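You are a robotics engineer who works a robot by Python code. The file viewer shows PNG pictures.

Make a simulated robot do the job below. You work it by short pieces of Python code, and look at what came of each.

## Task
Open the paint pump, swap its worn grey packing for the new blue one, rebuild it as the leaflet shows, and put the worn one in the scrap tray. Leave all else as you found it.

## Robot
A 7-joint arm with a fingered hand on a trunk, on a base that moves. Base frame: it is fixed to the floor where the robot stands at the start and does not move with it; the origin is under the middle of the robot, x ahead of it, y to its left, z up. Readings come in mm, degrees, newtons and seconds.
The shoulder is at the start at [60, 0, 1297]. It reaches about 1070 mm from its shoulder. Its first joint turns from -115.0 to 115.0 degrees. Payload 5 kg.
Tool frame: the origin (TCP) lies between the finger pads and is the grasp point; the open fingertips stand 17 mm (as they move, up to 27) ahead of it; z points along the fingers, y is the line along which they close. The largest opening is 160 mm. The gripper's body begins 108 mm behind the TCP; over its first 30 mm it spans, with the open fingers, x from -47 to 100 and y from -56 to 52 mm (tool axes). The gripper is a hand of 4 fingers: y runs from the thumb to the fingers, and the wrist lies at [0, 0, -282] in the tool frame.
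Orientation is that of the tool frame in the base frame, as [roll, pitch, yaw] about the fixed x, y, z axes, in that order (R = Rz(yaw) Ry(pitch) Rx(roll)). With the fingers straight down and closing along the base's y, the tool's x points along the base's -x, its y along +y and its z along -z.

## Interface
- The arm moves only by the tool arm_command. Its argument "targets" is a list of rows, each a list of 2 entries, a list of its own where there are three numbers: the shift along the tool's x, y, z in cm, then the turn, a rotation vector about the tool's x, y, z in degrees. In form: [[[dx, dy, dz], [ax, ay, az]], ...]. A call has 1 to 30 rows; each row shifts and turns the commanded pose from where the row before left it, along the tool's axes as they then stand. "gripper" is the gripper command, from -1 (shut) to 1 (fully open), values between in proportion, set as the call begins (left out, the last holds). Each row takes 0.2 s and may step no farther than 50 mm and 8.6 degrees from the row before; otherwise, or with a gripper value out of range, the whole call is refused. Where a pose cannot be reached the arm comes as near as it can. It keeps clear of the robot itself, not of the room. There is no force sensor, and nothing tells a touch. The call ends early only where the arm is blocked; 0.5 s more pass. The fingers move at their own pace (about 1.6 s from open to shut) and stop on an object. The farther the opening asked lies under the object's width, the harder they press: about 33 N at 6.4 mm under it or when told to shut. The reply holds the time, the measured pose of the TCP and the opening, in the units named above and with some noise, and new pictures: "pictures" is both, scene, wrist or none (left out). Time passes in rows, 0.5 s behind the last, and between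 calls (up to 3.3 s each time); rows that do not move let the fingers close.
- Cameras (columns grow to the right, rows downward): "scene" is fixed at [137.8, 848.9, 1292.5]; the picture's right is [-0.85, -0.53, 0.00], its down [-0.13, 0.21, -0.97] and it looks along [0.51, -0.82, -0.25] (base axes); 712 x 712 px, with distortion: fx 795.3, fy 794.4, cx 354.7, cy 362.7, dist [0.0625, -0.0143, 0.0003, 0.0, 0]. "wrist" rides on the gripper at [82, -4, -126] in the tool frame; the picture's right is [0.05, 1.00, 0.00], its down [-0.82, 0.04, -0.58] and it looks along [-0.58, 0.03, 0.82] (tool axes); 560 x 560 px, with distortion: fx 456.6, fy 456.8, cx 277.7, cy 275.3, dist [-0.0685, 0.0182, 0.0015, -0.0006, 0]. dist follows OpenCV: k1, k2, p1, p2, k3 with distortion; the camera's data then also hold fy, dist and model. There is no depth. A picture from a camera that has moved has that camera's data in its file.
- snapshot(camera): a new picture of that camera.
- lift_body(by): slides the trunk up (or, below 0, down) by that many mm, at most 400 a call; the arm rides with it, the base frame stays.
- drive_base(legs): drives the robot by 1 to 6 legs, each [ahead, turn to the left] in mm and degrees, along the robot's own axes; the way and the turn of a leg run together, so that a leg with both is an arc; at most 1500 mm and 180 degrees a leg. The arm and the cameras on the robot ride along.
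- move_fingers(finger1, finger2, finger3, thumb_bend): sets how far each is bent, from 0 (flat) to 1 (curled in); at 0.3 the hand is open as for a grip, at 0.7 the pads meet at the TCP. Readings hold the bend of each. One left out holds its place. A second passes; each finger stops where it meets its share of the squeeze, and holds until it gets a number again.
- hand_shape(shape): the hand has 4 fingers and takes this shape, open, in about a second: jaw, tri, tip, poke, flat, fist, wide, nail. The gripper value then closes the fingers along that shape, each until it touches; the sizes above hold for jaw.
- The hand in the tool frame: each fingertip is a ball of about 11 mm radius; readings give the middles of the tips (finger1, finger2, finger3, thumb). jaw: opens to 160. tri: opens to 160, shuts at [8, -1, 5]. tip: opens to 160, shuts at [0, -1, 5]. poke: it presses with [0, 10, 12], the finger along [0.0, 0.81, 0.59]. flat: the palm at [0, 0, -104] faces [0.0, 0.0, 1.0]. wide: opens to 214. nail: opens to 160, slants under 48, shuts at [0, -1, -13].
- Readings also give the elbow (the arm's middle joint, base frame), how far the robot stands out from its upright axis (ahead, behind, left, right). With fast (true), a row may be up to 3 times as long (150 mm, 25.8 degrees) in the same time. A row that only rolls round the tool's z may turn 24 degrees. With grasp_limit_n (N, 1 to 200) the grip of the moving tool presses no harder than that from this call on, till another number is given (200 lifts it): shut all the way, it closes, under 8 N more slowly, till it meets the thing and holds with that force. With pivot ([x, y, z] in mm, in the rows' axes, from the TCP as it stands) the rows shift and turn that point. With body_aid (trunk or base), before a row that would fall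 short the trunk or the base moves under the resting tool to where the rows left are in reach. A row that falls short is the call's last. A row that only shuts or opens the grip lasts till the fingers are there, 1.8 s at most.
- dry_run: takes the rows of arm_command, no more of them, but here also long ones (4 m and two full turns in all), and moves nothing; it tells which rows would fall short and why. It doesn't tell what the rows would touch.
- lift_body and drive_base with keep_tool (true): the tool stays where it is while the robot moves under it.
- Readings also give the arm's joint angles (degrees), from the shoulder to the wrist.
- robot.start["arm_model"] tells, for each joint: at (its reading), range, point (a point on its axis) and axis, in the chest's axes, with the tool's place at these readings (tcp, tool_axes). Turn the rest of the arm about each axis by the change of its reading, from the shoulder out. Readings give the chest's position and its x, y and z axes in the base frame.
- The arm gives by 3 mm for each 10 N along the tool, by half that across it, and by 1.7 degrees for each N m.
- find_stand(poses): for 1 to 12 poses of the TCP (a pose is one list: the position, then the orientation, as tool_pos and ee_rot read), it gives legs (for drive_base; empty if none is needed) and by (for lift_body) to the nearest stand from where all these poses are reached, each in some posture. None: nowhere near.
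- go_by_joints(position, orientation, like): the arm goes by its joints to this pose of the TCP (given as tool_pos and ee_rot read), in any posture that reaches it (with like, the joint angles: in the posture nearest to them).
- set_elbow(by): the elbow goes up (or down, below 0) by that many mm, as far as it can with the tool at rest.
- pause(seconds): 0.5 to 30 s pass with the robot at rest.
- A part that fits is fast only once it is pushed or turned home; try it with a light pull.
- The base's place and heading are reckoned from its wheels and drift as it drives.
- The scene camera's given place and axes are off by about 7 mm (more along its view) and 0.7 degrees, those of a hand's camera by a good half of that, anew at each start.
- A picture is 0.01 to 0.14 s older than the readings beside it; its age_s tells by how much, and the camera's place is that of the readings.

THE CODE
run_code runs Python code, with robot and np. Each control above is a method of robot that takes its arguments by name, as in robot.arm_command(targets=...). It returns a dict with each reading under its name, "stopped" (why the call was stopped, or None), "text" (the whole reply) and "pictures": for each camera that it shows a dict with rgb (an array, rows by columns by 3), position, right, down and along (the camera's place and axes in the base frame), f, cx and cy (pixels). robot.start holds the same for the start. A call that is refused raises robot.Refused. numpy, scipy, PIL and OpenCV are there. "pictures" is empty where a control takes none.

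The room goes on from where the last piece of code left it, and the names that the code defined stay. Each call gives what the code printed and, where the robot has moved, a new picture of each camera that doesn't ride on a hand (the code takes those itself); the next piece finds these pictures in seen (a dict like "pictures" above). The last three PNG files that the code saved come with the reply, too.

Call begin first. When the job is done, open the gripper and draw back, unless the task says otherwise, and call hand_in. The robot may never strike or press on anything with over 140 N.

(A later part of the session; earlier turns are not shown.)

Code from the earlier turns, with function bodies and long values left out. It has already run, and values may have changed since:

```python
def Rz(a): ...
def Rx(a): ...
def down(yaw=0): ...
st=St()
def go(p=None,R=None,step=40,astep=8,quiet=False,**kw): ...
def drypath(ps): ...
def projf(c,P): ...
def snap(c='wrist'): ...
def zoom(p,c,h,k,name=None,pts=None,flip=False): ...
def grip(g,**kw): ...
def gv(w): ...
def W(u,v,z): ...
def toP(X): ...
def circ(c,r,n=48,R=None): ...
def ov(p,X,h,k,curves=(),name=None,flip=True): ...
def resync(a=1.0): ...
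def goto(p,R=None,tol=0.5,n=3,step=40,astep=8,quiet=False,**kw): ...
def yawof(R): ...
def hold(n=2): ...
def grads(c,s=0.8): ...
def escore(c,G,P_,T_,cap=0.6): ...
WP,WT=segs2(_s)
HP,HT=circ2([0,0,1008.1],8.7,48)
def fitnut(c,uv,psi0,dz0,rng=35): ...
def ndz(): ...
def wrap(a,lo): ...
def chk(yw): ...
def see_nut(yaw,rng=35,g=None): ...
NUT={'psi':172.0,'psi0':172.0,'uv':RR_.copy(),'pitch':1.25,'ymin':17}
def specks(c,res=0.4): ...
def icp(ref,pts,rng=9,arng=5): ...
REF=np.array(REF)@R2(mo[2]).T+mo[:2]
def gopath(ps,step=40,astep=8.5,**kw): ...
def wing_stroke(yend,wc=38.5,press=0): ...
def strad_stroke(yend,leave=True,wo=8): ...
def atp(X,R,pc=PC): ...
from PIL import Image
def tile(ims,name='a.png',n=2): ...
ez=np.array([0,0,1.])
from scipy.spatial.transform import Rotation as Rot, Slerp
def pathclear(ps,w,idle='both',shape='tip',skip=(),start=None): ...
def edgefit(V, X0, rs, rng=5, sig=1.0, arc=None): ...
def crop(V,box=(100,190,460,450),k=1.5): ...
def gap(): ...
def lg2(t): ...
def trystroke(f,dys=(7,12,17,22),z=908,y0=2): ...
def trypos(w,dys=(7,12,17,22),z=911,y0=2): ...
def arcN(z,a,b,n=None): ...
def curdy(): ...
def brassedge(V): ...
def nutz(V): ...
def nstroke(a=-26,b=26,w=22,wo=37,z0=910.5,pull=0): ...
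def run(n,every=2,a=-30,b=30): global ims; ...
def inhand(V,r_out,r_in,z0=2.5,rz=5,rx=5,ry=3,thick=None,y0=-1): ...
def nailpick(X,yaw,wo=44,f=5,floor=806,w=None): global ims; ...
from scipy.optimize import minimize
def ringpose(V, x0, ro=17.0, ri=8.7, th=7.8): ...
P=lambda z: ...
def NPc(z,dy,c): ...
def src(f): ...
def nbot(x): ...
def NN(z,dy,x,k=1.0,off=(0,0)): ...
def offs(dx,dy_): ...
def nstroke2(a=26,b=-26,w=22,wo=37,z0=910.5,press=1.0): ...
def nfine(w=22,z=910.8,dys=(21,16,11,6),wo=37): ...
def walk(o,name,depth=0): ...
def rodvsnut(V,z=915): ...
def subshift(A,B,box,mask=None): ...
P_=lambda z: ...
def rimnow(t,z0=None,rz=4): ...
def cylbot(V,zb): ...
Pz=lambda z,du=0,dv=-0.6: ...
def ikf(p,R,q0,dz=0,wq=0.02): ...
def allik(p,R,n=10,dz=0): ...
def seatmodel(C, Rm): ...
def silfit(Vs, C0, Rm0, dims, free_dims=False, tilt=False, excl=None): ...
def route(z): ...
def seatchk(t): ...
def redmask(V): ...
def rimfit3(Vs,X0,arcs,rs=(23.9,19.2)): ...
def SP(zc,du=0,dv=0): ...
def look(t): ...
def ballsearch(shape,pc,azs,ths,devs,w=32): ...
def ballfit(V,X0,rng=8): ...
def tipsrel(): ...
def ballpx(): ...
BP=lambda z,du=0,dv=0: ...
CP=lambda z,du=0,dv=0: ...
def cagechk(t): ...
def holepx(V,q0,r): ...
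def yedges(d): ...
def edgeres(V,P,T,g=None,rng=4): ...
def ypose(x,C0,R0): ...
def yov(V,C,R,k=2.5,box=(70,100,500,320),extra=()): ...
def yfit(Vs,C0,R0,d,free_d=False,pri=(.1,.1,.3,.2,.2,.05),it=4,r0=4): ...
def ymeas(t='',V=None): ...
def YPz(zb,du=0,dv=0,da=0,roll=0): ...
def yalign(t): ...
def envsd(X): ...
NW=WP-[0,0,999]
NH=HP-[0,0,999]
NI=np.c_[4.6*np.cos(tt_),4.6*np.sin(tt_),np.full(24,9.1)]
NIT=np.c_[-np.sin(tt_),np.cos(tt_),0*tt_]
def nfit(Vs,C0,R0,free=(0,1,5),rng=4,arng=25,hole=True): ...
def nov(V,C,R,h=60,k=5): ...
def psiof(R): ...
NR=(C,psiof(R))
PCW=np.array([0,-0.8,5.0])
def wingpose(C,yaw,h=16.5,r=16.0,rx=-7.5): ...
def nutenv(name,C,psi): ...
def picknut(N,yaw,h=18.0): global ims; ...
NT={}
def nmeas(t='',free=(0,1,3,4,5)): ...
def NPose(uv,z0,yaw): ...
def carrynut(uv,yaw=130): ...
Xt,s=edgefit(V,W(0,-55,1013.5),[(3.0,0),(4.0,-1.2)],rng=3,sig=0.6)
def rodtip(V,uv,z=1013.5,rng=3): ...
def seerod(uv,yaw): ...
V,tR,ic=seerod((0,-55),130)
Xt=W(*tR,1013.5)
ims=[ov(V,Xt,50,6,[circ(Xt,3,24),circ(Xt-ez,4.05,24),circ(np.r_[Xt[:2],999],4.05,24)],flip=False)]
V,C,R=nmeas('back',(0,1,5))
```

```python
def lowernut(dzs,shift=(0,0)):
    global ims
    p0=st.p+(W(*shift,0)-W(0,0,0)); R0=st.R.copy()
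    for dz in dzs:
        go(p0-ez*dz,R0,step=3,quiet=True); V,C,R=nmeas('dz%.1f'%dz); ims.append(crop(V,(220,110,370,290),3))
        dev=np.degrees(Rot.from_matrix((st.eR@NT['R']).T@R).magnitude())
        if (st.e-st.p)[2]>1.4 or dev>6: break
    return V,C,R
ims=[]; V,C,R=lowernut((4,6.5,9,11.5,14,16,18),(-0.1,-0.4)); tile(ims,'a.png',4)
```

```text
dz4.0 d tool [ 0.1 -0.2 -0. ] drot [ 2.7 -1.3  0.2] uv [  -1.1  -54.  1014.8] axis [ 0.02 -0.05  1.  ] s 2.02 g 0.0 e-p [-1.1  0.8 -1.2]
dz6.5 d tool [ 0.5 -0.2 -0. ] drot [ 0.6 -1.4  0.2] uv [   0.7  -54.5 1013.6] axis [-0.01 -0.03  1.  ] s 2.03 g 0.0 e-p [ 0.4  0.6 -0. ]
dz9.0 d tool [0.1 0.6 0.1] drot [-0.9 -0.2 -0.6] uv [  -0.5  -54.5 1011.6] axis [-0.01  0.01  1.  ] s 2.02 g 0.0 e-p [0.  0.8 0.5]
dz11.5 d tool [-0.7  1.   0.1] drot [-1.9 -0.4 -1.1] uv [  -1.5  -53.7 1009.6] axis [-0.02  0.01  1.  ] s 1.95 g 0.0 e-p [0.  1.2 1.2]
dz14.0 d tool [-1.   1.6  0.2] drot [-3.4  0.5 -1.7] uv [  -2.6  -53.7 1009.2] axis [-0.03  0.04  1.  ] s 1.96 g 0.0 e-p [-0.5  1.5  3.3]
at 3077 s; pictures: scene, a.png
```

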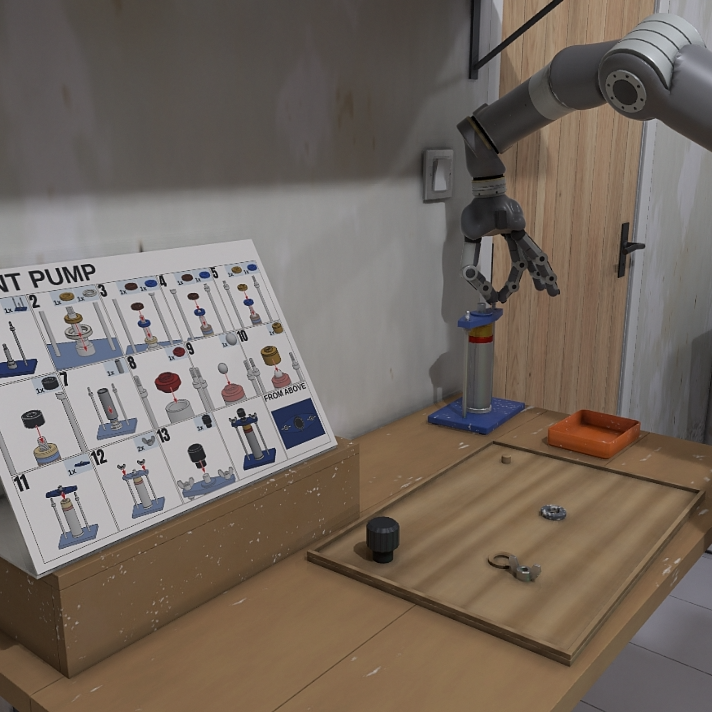

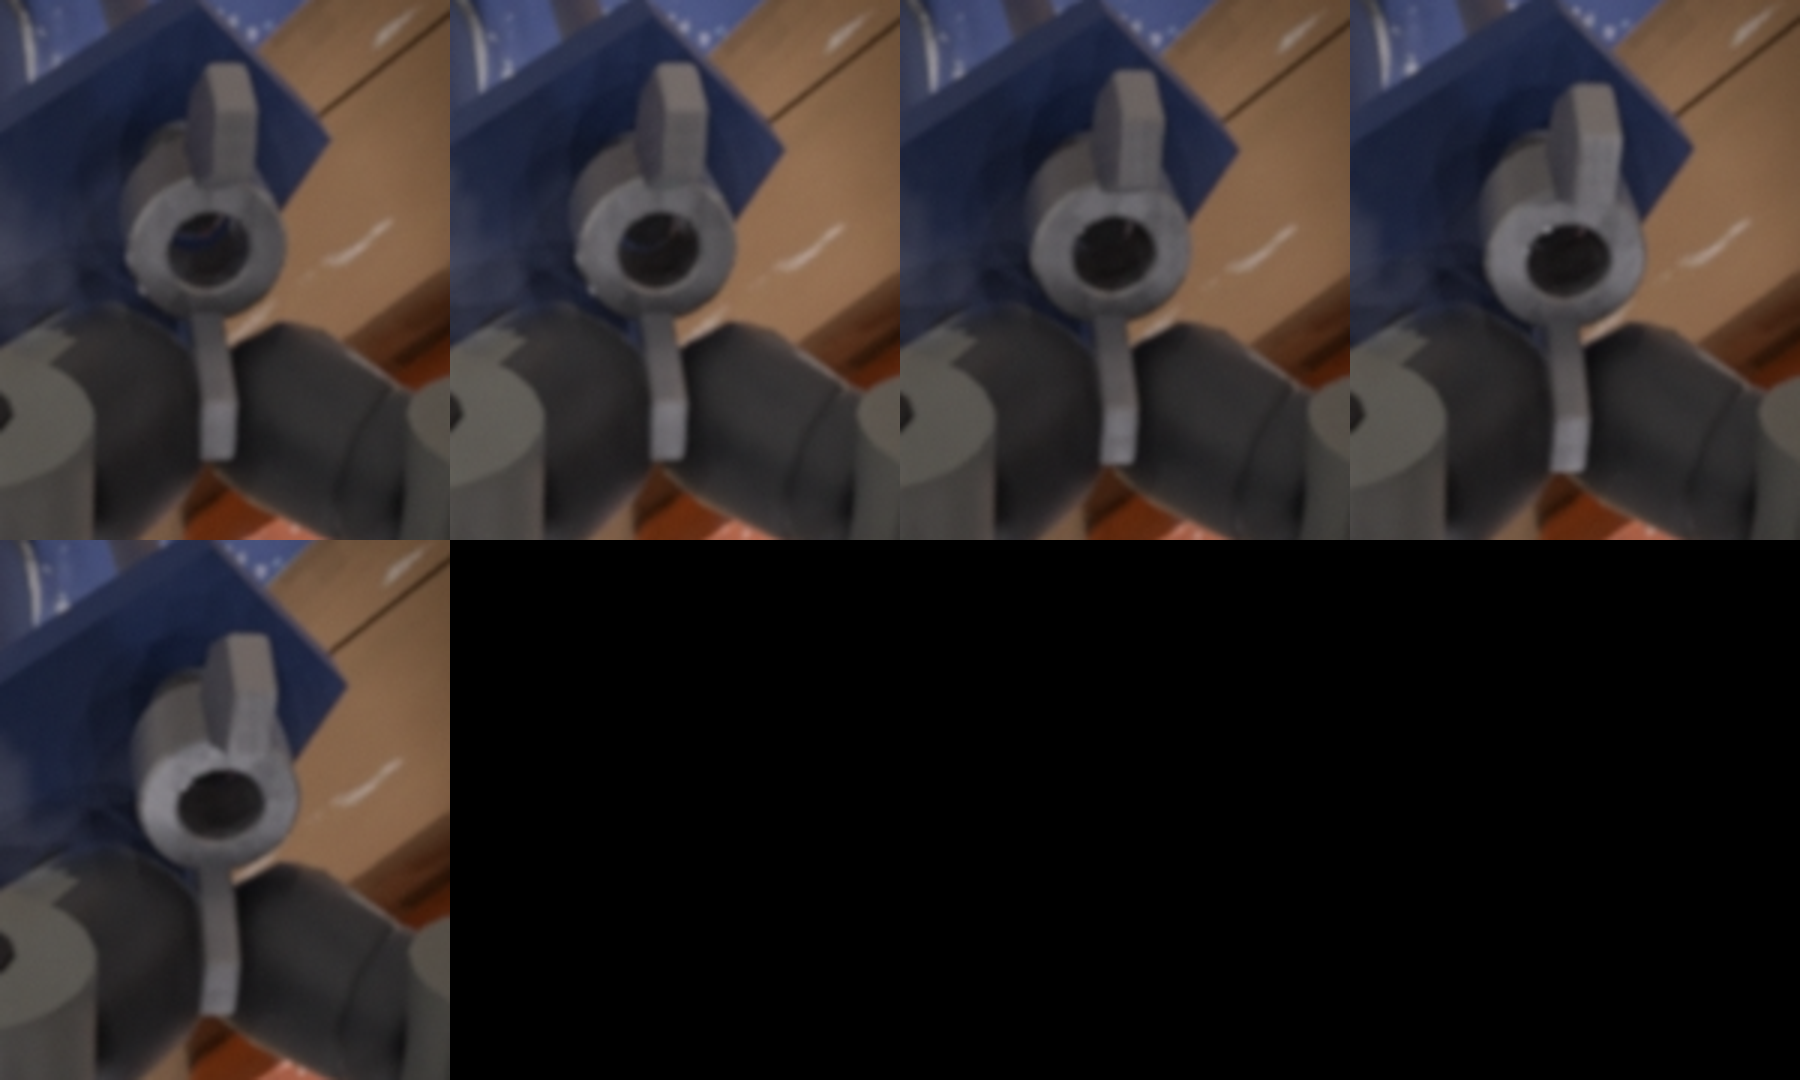

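```python
def nmeas2(t='',upd_=True):
    V=snap(); G=grads(V); e,eR=V['est']
    def pose(x):
        Q=Rot.from_rotvec(x[3:6],degrees=True).as_matrix(); c=PCW+Q@(NT['c0']-PCW)+x[:3]; return e+eR@c,eR@Q@NT['R0']
    def sc(x):
        C,R=pose(x); return -(escore(V,G,NH@R.T+C,HT@R.T).mean()+0.7*escore(V,G,NI@R.T+C,NIT@R.T).mean()+escore(V,G,NW@R.T+C,WT@R.T).mean())+0.004*(x[:3]**2).sum()
    cs=sorted((sc(np.array([dx,dy,0,0,b,g])),dx,dy,b,g) for dx in (-1,0,1) for dy in (-1,0,1) for b in np.arange(-24,25,2) for g in (-4,0,4))
    best=None
    for c in cs[:4]:
        x0=np.array([c[1],c[2],0,0,c[3],c[4]],float); r=minimize(sc,x0,method='Nelder-Mead',options=dict(initial_simplex=x0+np.vstack([np.zeros(6),np.diag([.4,.4,.6,2,2,1.5])]),xatol=.02,fatol=1e-4,maxfev=600))
        if best is None or r.fun<best.fun: best=r
    C,R=pose(best.x)
    if upd_: NT['c']=eR.T@(C-e); NT['R']=eR.T@R
    ax=down(yawof(st.R)).T@R[:,2]
    print(t,'x',np.round(best.x,1),'uv',np.round(toP(C),1),'lean(tool x,y) %.1f %.1f'%(np.degrees(ax[0]),np.degrees(ax[1])),'s %.2f g %.1f'%(-best.fun,gap()),'e-p',np.round(st.e-st.p,1)); return V,C,R
V,C,R=nmeas2('loaded'); ims=[nov(V,C,R,60,5)]
go(st.p+ez*3.5,st.R,quiet=True); V,C,R=nmeas2('eased'); ims.append(nov(V,C,R,60,5)); print(icp(REF,specks(V),4,3))
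S_=snap('scene'); ims.append(zoom(S_,projf(S_,W(0,-55,1015)[None])[0],20,15))
tile(ims,'a.png',3)
```

```text
loaded x [-1.   0.8 -0.2 -0.5  7.3  2.2] uv [  -1.   -54.8 1011.9] lean(tool x,y) -7.1 -0.5 s 2.17 g 0.0 e-p [-0.5  1.5  3.3]
eased x [ 0.1  0.6 -0.7 -0.8  1.2  1.3] uv [  -0.8  -55.1 1012.4] lean(tool x,y) -0.9 -0.7 s 2.24 g 0.0 e-p [-0.1  0.7  1.8]
(array([-0.86,  1.23, -0.01]), 18)
at 3078 s; pictures: scene, a.png
```

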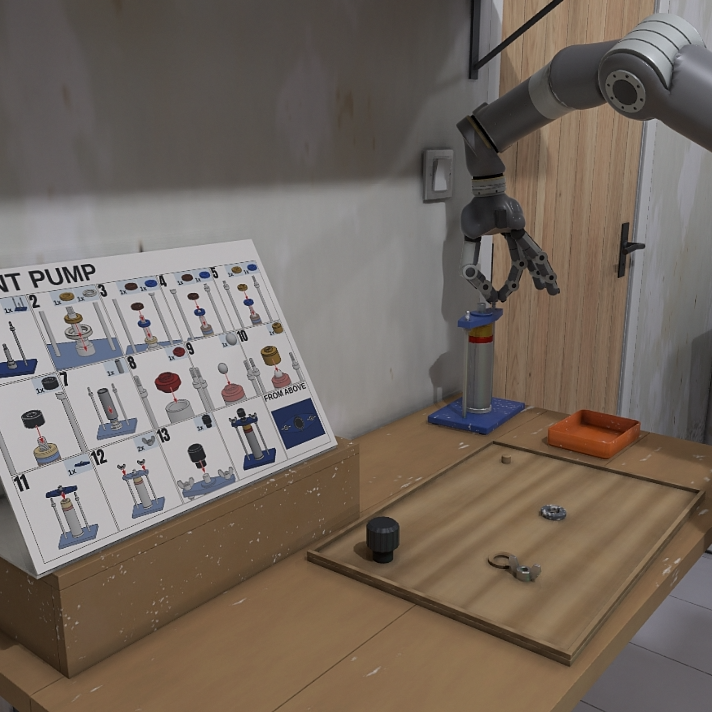

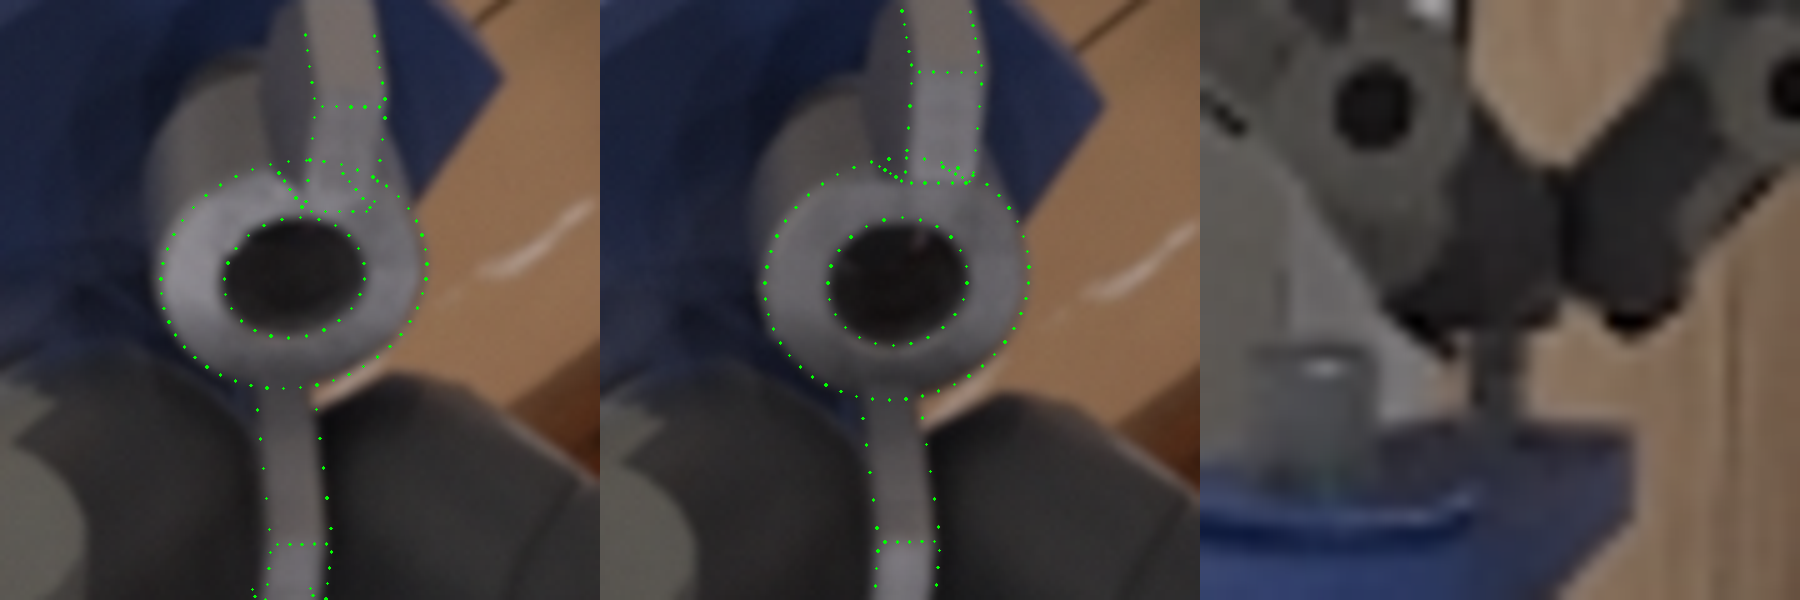

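```python
ims=[]; R0=st.R.copy(); Dn=down(130); p0=st.p+ez*0.4
for dx,dy in [(0.4,-0.9),(0.4,-1.6),(1.2,-1.0),(-0.4,-1.0)]:
    go(p0+Dn[:,0]*dx+Dn[:,1]*dy,R0,quiet=True); hold(1); V,C,R=nmeas2('%.1f %.1f'%(dx,dy)); ims.append(crop(V,(220,110,370,290),3))
    if C[2]<1011.2: break
tile(ims,'a.png',4)
```

```text
0.4 -0.9 x [-0.1  0.5 -0.2 -1.7 -1.1  2.5] uv [  -1.1  -54.8 1011.2] lean(tool x,y) 1.3 -1.7 s 2.24 g 0.0 e-p [-0.2  0.5  1.2]
at 3079 s; pictures: scene, a.png
```

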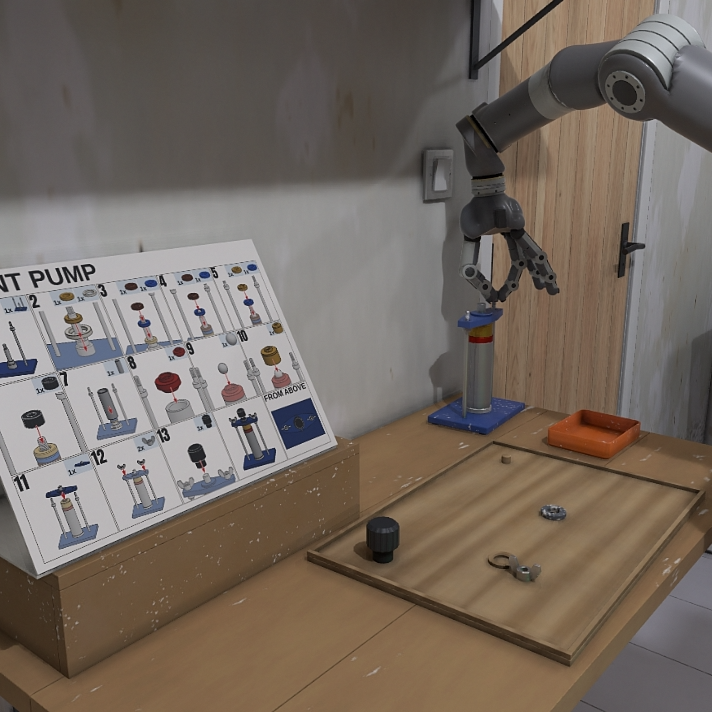

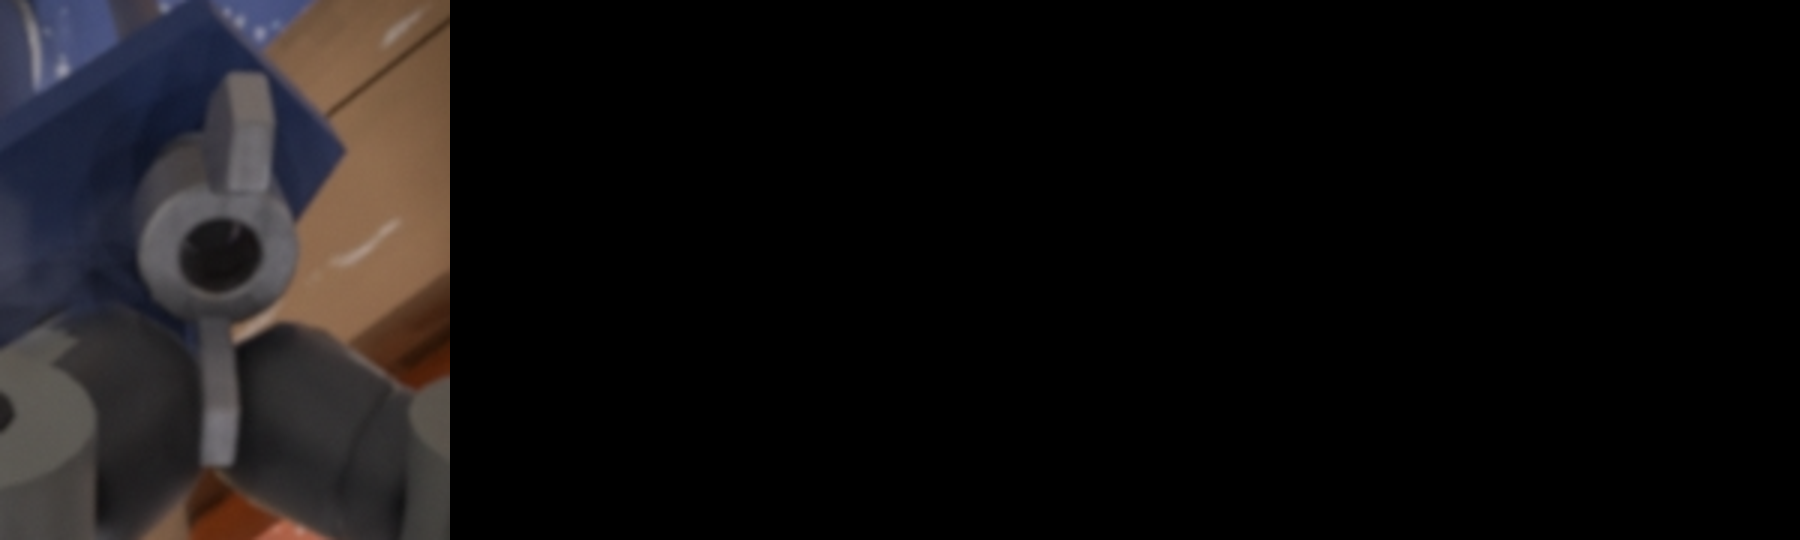

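```python
ims=[]; p1=st.p+Dn[:,1]*1.4
for dz in (0,2,4):
    go(p1-ez*dz,R0,quiet=True); V,C,R=nmeas2('dz %.1f'%dz); ims.append(crop(V,(220,110,370,290),3))
    if (st.e-st.p)[2]>2.4: break
tile(ims,'a.png',4)
```

```text
dz 0.0 x [ 0.2  0.5 -0.6 -0.2  1.2  1.1] uv [  -0.1  -55.5 1012.3] lean(tool x,y) -0.8 -0.2 s 2.26 g 0.0 e-p [0.4 0.7 1.4]
dz 2.0 x [-0.2  0.6 -0.9 -0.5  1.2  1.2] uv [  -0.9  -54.7 1011.2] lean(tool x,y) -0.7 -0.3 s 2.24 g 0.0 e-p [0.  1.3 2.1]
dz 4.0 x [-1.   0.8 -0.6  0.7  8.4  1.6] uv [  -1.   -54.7 1011.6] lean(tool x,y) -7.9 0.9 s 2.17 g 0.0 e-p [-0.9  2.   2.4]
at 3080 s; pictures: scene, a.png
```

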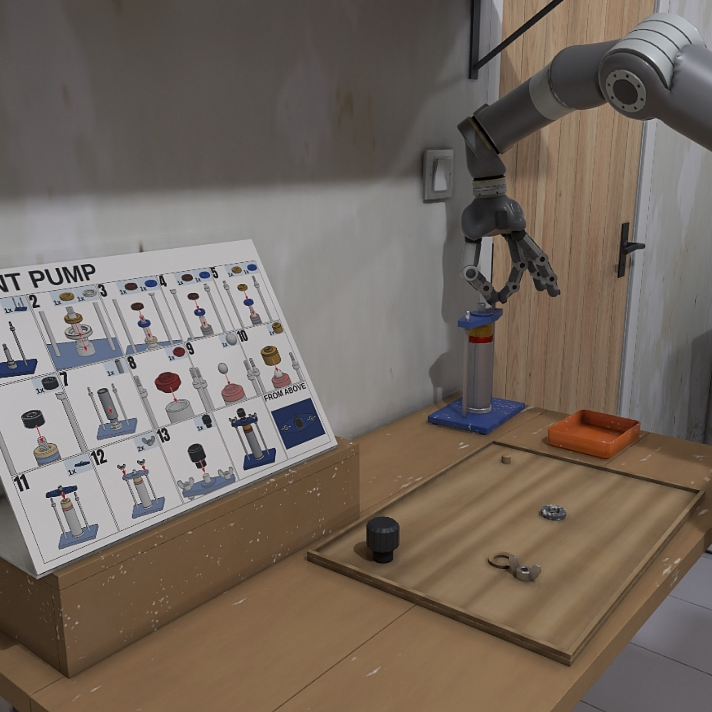

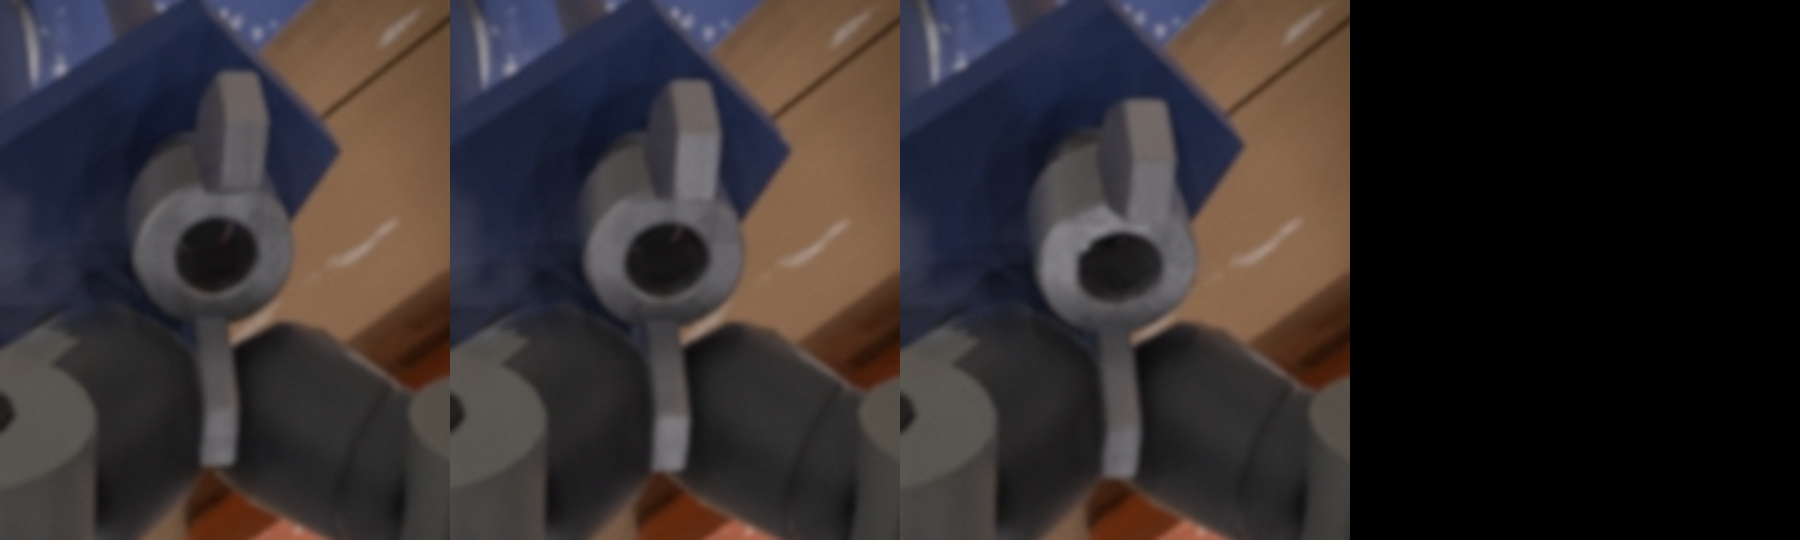

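```python
ims=[]; pc_=p1-ez*1.0-Dn[:,1]*0.3
go(pc_+ez*1.5,R0,quiet=True); V,C,R=nmeas2('eased')
def wig(pc_,r,n=8):
    gopath([(pc_+r*(Dn[:,0]*np.cos(a)+Dn[:,1]*np.sin(a)),R0) for a in np.linspace(0,2*np.pi,n+1)]+[(pc_,R0)])
for r in (0.9,1.6):
    wig(pc_,r); V,C,R=nmeas2('r%.1f'%r); ims.append(crop(V,(220,110,370,290),3))
    go(pc_-ez*2,R0,quiet=True); V,C,R=nmeas2('   test'); ims.append(crop(V,(220,110,370,290),3))
    if C[2]<1010.2: break
    go(pc_,R0,quiet=True)
tile(ims,'a.png',4)
```

```text
eased x [ 0.3  0.6 -0.6  0.3  2.1  0.9] uv [  -0.5  -55.5 1012. ] lean(tool x,y) -1.6 0.4 s 2.24 g 0.0 e-p [-0.5  0.7  0.4]
r0.9 x [-0.2  0.7 -0.7  1.   2.4  0.9] uv [  -0.9  -54.5 1011.6] lean(tool x,y) -1.9 1.1 s 2.21 g 0.0 e-p [-0.7  1.4  1.2]
   test x [ 0.1  0.7 -0.4  0.6 -2.5  0.7] uv [  -1.8  -53.6 1005.7] lean(tool x,y) 3.1 0.6 s 2.30 g 0.0 e-p [-0.6  1.6 -0.9]
at 3084 s; pictures: scene, a.png
```

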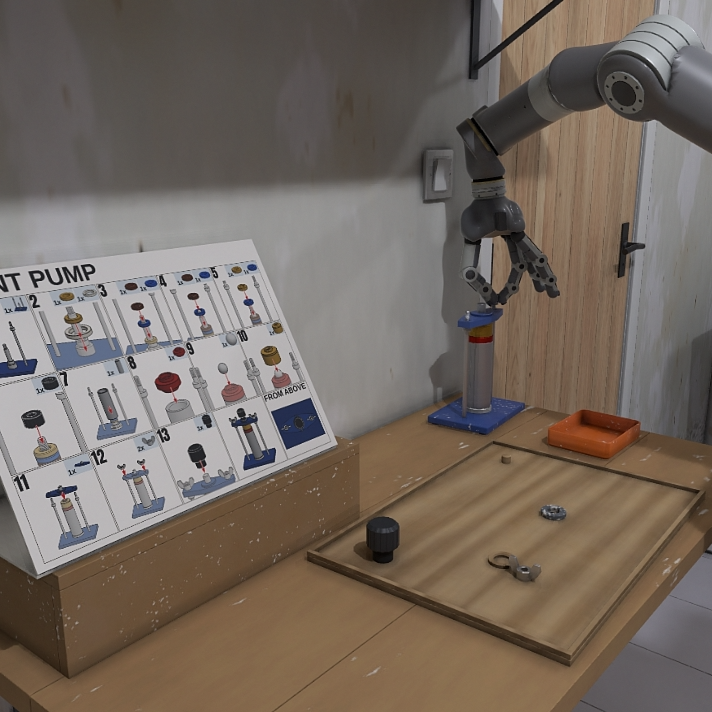

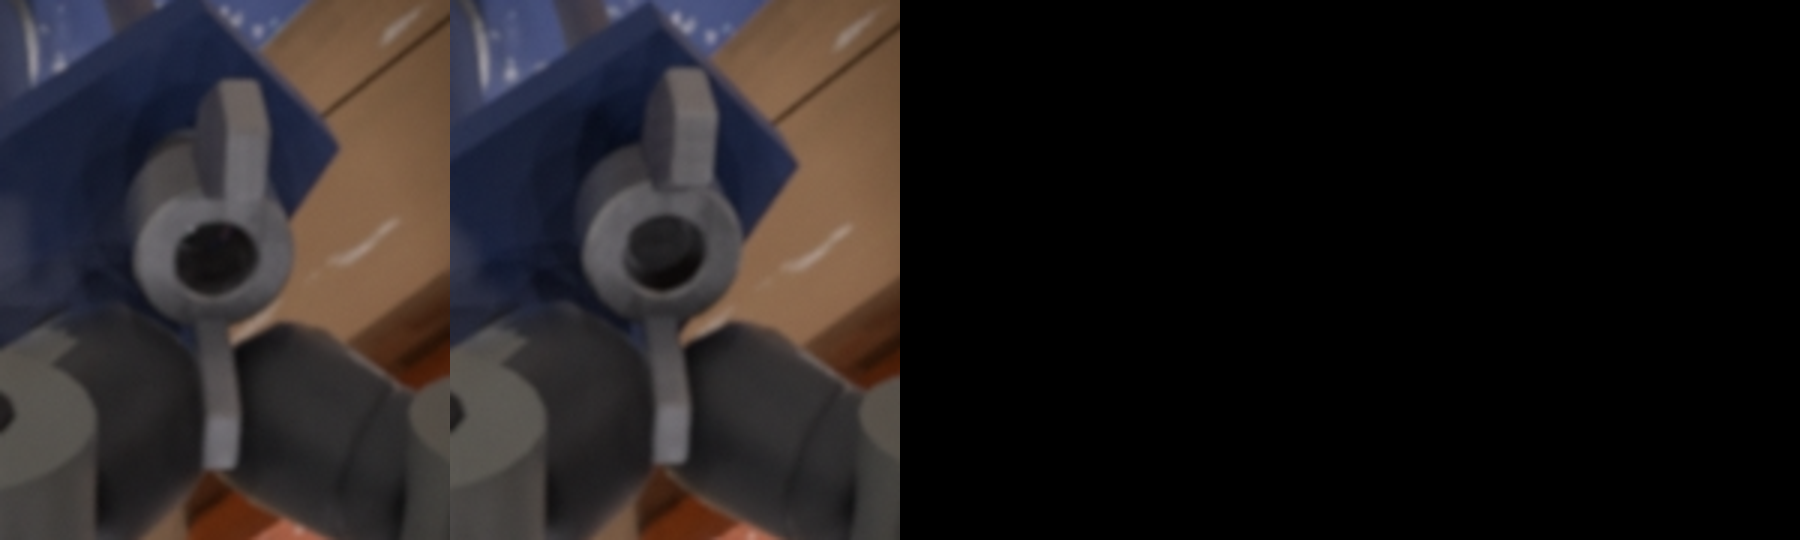

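```python
ims=[]
for k in range(3):
    go(st.p-ez*1.3,R0,quiet=True); V,C,R=nmeas2('down')
    if (st.e-st.p)[2]>0.9: break
ims.append(crop(V,(220,110,370,290),3))
def arcabout(Cax,y0,y1,dz=0,da=7.5):
    n=int(np.ceil(abs(y1-y0)/da)); p0,R0=st.p.copy(),st.R.copy(); c=np.r_[Cax[:2],0]
    return [(c+Rz(d)@(p0-c)+ez*dz*d/(y1-y0),Rz(d)@R0) for d in np.linspace(0,y1-y0,n+1)[1:]]
Cax=W(-0.7,-54.6,0); print('axis by nut',toP(C))
resync(np.array([0.6,0.6,0]))
for y0,y1 in ((130,100),(100,70),(70,42)):
    ps=arcabout(Cax,y0,y1,-0.15); print(min(pathclear(ps,2,skip=[('rodR','')]))); gopath(ps); V,C,R=nmeas2('yaw%d'%y1); ims.append(crop(V,(220,110,370,290),3))
    if np.abs((st.e-st.p)[:2]).max()>2.8: break
tile(ims,'a.png',4); print(st.last['joint angles'])
```

```text
down x [-0.   0.7 -0.3  0.4 -2.5  0.4] uv [  -1.4  -54.3 1005.3] lean(tool x,y) 3.1 0.4 s 2.27 g 0.0 e-p [-0.2  0.8  0.1]
down x [ 0.1  0.6 -0.   0.7 -2.9  0.6] uv [  -1.7  -53.2 1002.6] lean(tool x,y) 3.5 0.8 s 2.28 g 0.0 e-p [-0.6  1.9 -0.9]
down x [ 0.   0.5 -0.6  0.7  2.1  1.1] uv [  -0.5  -54.1 1002.6] lean(tool x,y) -1.6 0.7 s 2.25 g -0.9 e-p [-0.4  1.8 -1.6]
axis by nut [  -0.53  -54.12 1002.58]
(3.2, 'yoke', 'th_nail')
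yaw100 x [-0.   0.6 -0.3  0.3  1.9  0.2] uv [  -1.1  -54.3 1002.4] lean(tool x,y) -1.6 0.0 s 2.00 g 0.2 e-p [-0.4  0.7 -1.4]
(3.1, 'yoke', 'th_nail')
yaw70 x [ 0.6  0.7 -1.2 -0.6  2.5  1.8] uv [  -1.1  -54.4 1003.3] lean(tool x,y) -2.3 -0.9 s 1.90 g 0.2 e-p [ 0.6  1.1 -1.5]
(3.2, 'yoke', 'th_nail')
yaw42 x [ 0.7  0.6 -1.6  0.4  2.2  1.6] uv [  -0.6  -54.  1004. ] lean(tool x,y) -1.7 0.1 s 2.00 g 0.2 e-p [ 1.1  1.1 -0.8]
[-5.9, 65.6, -60.4, 52.2, 17.2, 111.7, 147.0]
at 3089 s; pictures: scene, a.png
```

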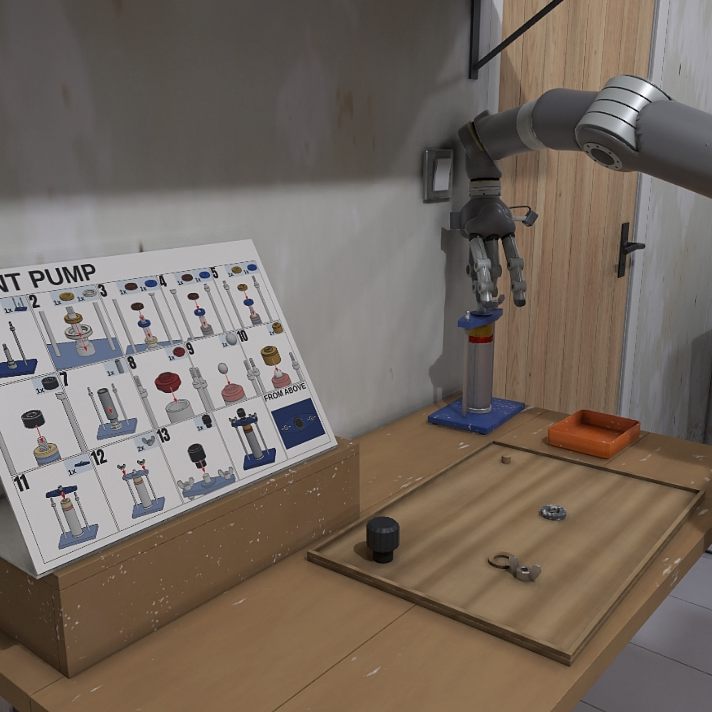

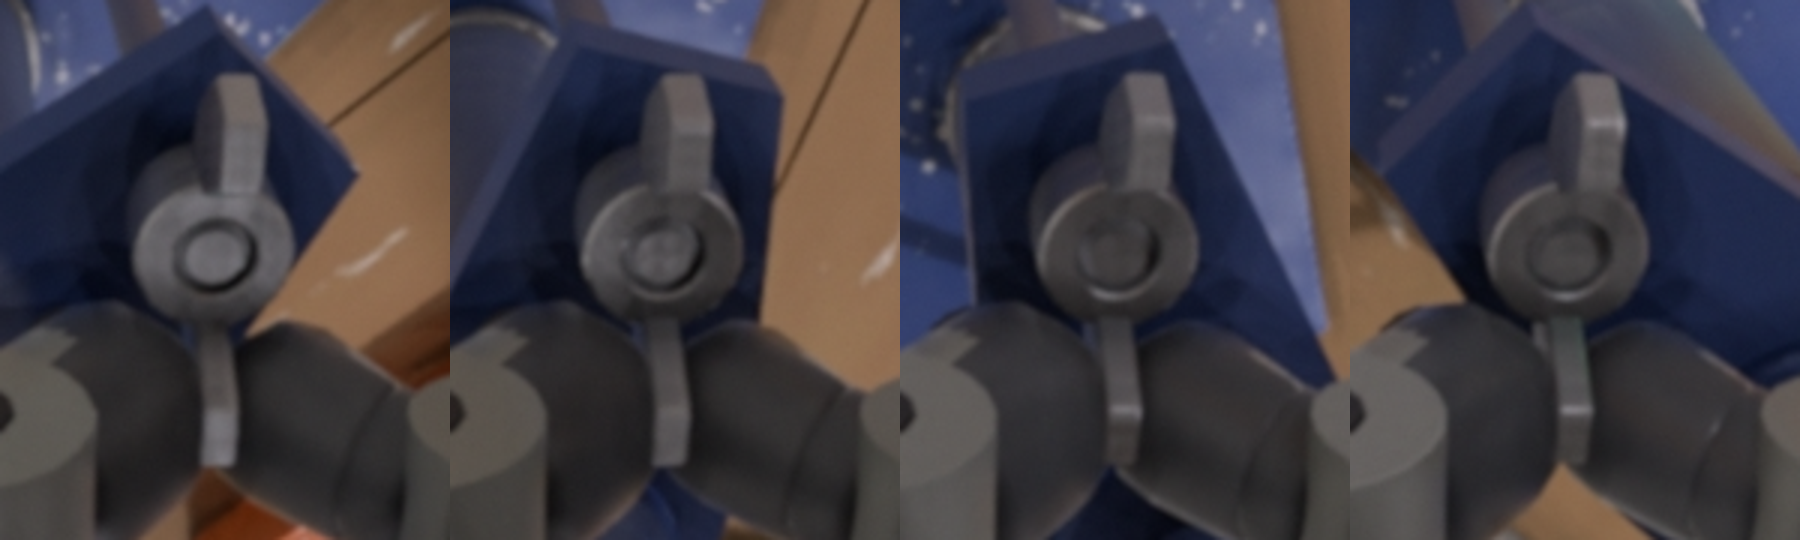

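```python
grip(gv(16),grasp_limit_n=200); hold(1); go(st.p+ez*26,st.R,step=10,quiet=True)
NUT.update(psi=133.6,psi0=177.3-1440,uv=np.array([-0.5,-54.5]),ymin=60)
go(W(*NUT['uv'],1046+ndz()),down(60),quiet=True,gripper=gv(50)); 
def nutdz(V):
    # rod tip against the hub's top, from one picture
    C,R,s=nfit([V],W(*NUT['uv'],999+ndz()),Rz(NUT['psi']),rng=2.4,arng=12); G=grads(V)
    t=np.linspace(0,2*np.pi,24,endpoint=False); D_=np.c_[np.cos(t),np.sin(t),0*t]; T_=np.c_[-np.sin(t),np.cos(t),0*t]
    b=max((escore(V,G,C+ez*(9.1+h)+D_*3.0,T_,0.4).mean(),h) for h in np.arange(-1.5,7,0.1)); return round(b[1],1),round(b[0],2)
ims=[]
def pair(yend=38,press=0.5):
    wing_stroke(yend,10,press); print('   tip over hub',nutdz_(NUT['V'])); ims.append(crop(NUT['V'],(190,110,390,270),2.2))
    strad_stroke(yend); ims.append(crop(NUT['H'],(190,120,390,280),2.2))
def nutdz_(V):
    G=grads(V); x_,s_=fitnut(V,NUT['uv'],NUT['psiV'],NUT['dzV'],6); C=W(NUT['uv'][0]+x_[0],NUT['uv'][1]+x_[1],1008.1+NUT['dzV'])
    t=np.linspace(0,2*np.pi,24,endpoint=False); D_=np.c_[np.cos(t),np.sin(t),0*t]; T_=np.c_[-np.sin(t),np.cos(t),0*t]
    b=max((escore(V,G,C+ez*h+D_*3.0,T_,0.4).mean(),h) for h in np.arange(-1.5,7,0.1)); return round(b[1],1),round(float(b[0]),2),'model dz %.1f'%NUT['dzV']
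_see=see_nut
def see_nut(*a,**k):
    x_=_see(*a,**k); NUT['psiV']=NUT['psi']; NUT['dzV']=ndz(); return x_
pair(); pair(); tile(ims,'a.png',4); print(st.last['joint angles'])
```

```text
see: d [ 0.24 -0.41] psi 131.5 exp 133.6 score 1.53
 wing 132 -> 38 w 37.0 [0.24, 0.61, 0.27, 0.61] err [0.77 0.72 0.78] turned 1301
   tip over hub (np.float64(0.6), 1.0, 'model dz 4.8')
 strad 128 -> 38 w 7.5 err [0.8  2.01 2.23] turned 1218
 see: d [-0.47 -0.1 ] psi -41.1 exp -45.0 score 1.56
 wing 139 -> 38 w 36.2 [0.19, 0.61, 0.27, 0.61] err [0.64 0.32 0.77] turned 1121
   tip over hub (np.float64(1.0), 1.0, 'model dz 4.2')
 strad 128 -> 38 w 8.0 err [1.42 1.68 0.54] turned 1038
[-12.9, 61.3, -65.1, 61.6, 21.5, 102.0, 153.0]
at 3135 s; pictures: scene, a.png
```

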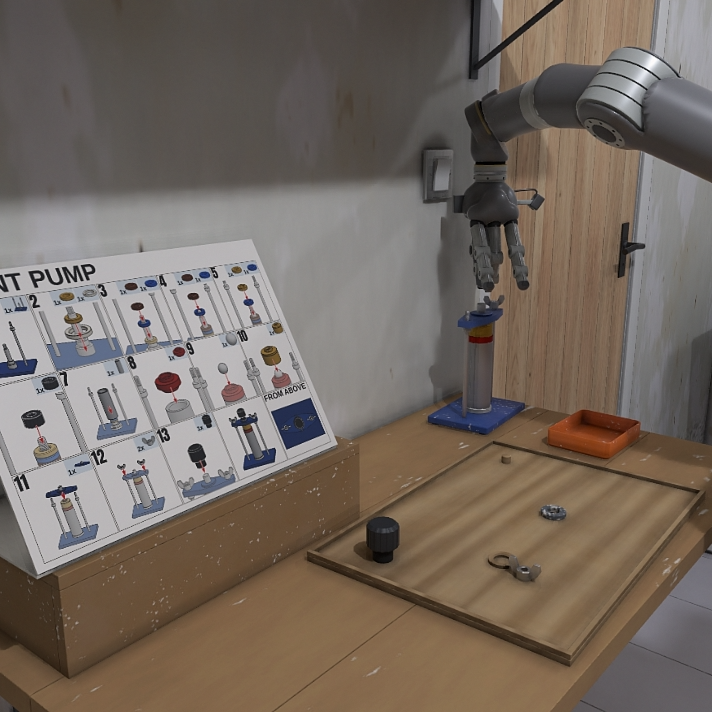

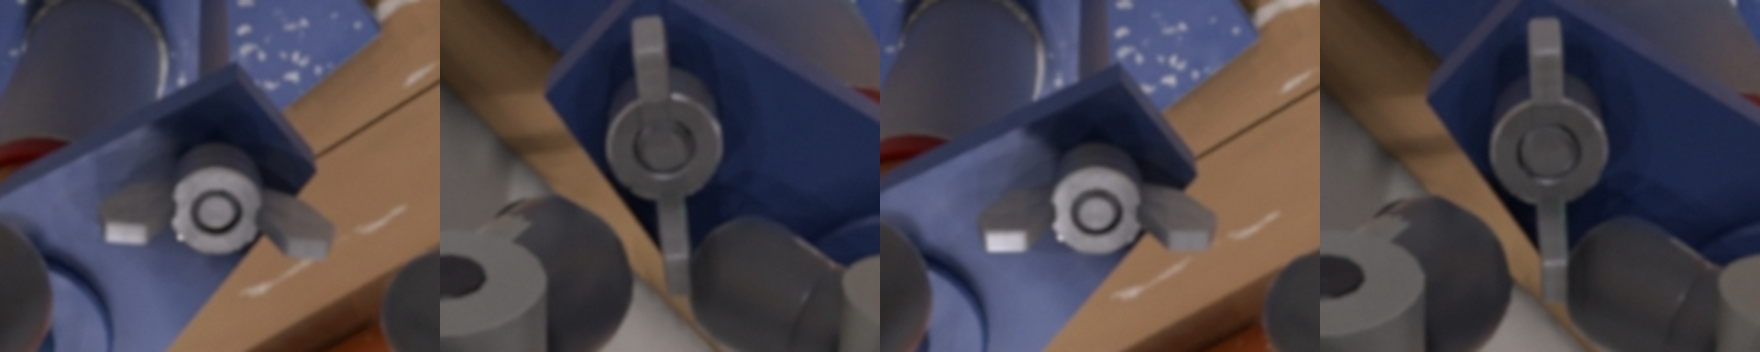

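```python
def pair(yend=38,press=0.3,ys=35):
    wing_stroke(yend,10,press); print('   tip over hub',nutdz_(NUT['V'])); ims.append(crop(NUT['V'],(190,110,390,270),2.2))
    strad_stroke(ys); ims.append(crop(NUT['H'],(190,120,390,280),2.2))
ims=[]
for i in range(3): pair()
tile(ims,'a.png',4); print(st.last['joint angles'],icp(REF,specks(NUT['V']),4,3))
```

```text
see: d [0.1  0.15] psi -225.4 exp -225.0 score 1.56
trunk z 1176.9 -> 1178.4
 wing 135 -> 38 w 36.7 [0.26, 0.61, 0.27, 0.61] err [0.13 0.69 1.48] turned 941
   tip over hub (np.float64(1.8), 1.0, 'model dz 3.6')
 strad 128 -> 35 w 8.3 err [-0.13  0.86  0.46] turned 855
 see: d [-0.67  0.62] psi -401.9 exp -408.0 score 1.6
 wing 138 -> 38 w 36.3 [0.27, 0.61, 0.15, 0.61] err [-0.28  0.08  1.12] turned 761
   tip over hub (np.float64(2.1), 1.0, 'model dz 3.0')
 strad 128 -> 35 w 8.3 err [1.22 2.04 0.04] turned 675
 see: d [-0.53 -0.15] psi -583.1 exp -588.0 score 1.6
 wing 137 -> 38 w 37.0 [0.27, 0.61, 0.27, 0.61] err [-0.16  0.02  0.55] turned 581
   tip over hub (np.float64(2.2), 1.0, 'model dz 2.4')
 strad 128 -> 35 w 7.6 err [-0.32  1.43  0.12] turned 495
[-12.4, 60.9, -63.6, 61.8, 21.1, 100.7, 156.7] (array([-2.01,  1.09, -0.02]), 19)
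at 3204 s; pictures: scene, a.png
```

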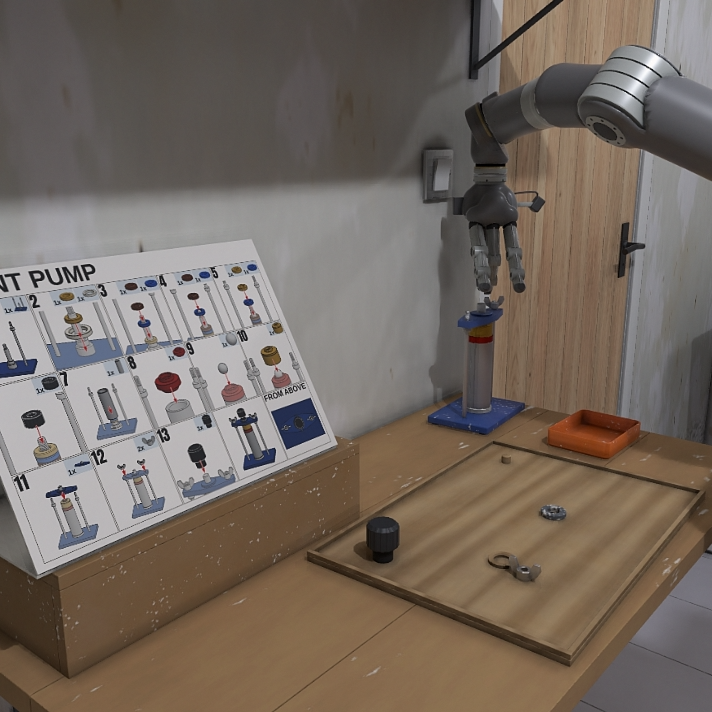

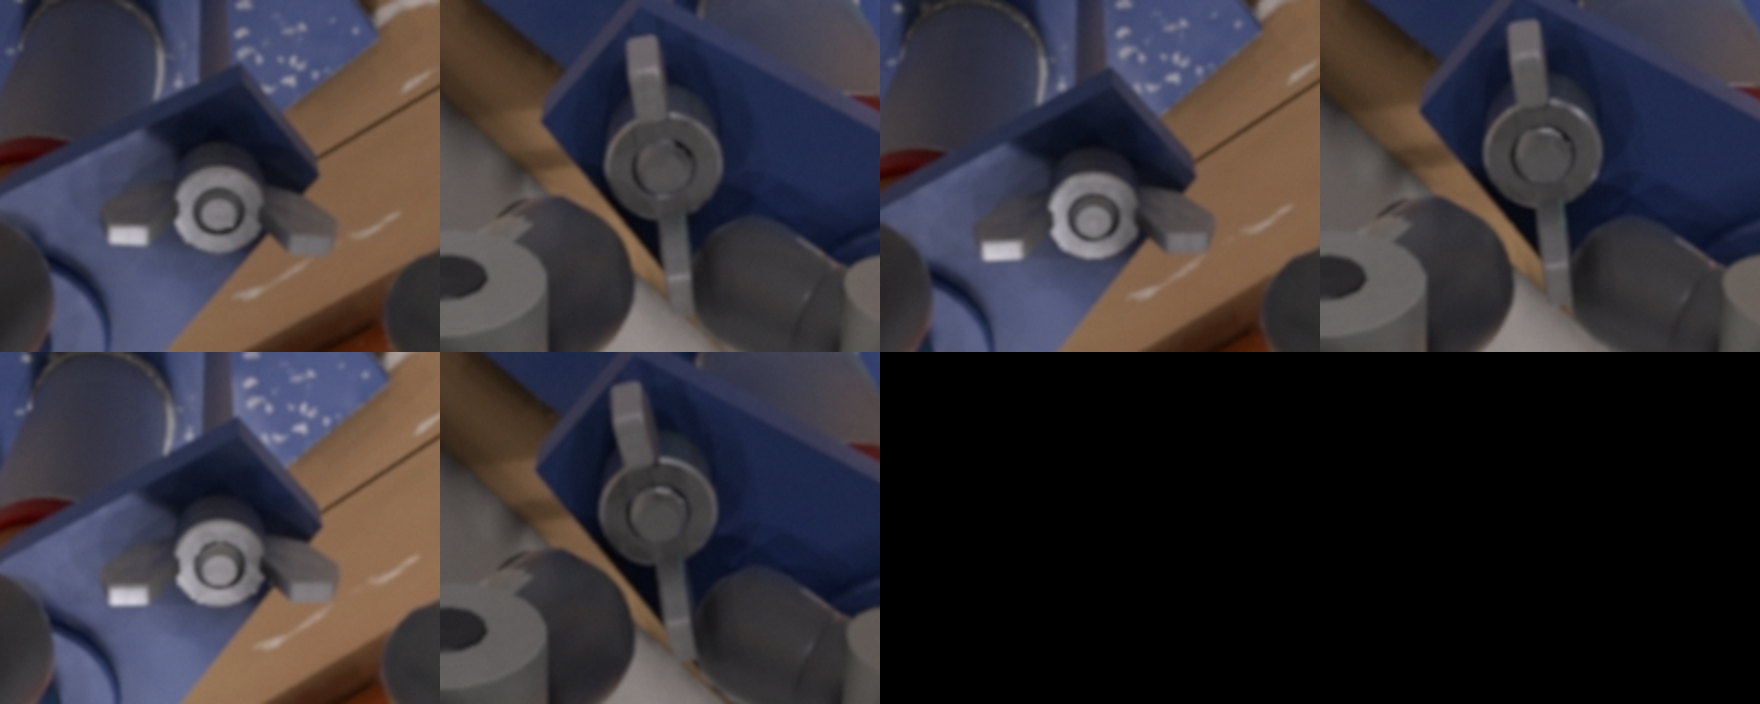

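```python
ims=[]
for i in range(2): pair()
x_=see_nut(chk(wrap(NUT['psi'],-12)),g=gv(50)); print(nutdz_(NUT['V']),NUT['psi']-NUT['psi0']); ims.append(crop(NUT['V'],(190,110,390,270),2.2))
tile(ims,'a.png',3); print(icp(REF,specks(NUT['V']),4,3))
```

```text
trunk z 1177.5 -> 1179.5
 see: d [-0.42  0.34] psi -759.7 exp -768.0 score 1.64
 wing 140 -> 38 w 37.7 [0.26, 0.61, 0.27, 0.61] err [0.76 0.62 0.52] turned 401
   tip over hub (np.float64(2.7), 0.95, 'model dz 1.7')
trunk z 1179.5 -> 1176.3
 strad 128 -> 35 w 8.3 err [0.44 0.85 0.27] turned 315
trunk z 1176.3 -> 1178.3
 see: d [-0.47 -0.16] psi -944.5 exp -948.0 score 1.63
 wing 135 -> 38 w 37.8 [0.27, 0.62, 0.25, 0.6] err [ 0.03  1.28 -0.  ] turned 221
   tip over hub (np.float64(5.2), 0.86, 'model dz 1.1')
 strad 128 -> 35 w 8.5 err [1.08 1.93 0.59] turned 135
 see: d [-0.1   0.38] psi -1126.5 exp -1128.0 score 1.64
(np.float64(5.3), 0.86, 'model dz 0.5') 136.2389663819083
(array([-0.76,  1.57, -0.03]), 18)
at 3254 s; pictures: scene, a.png
```

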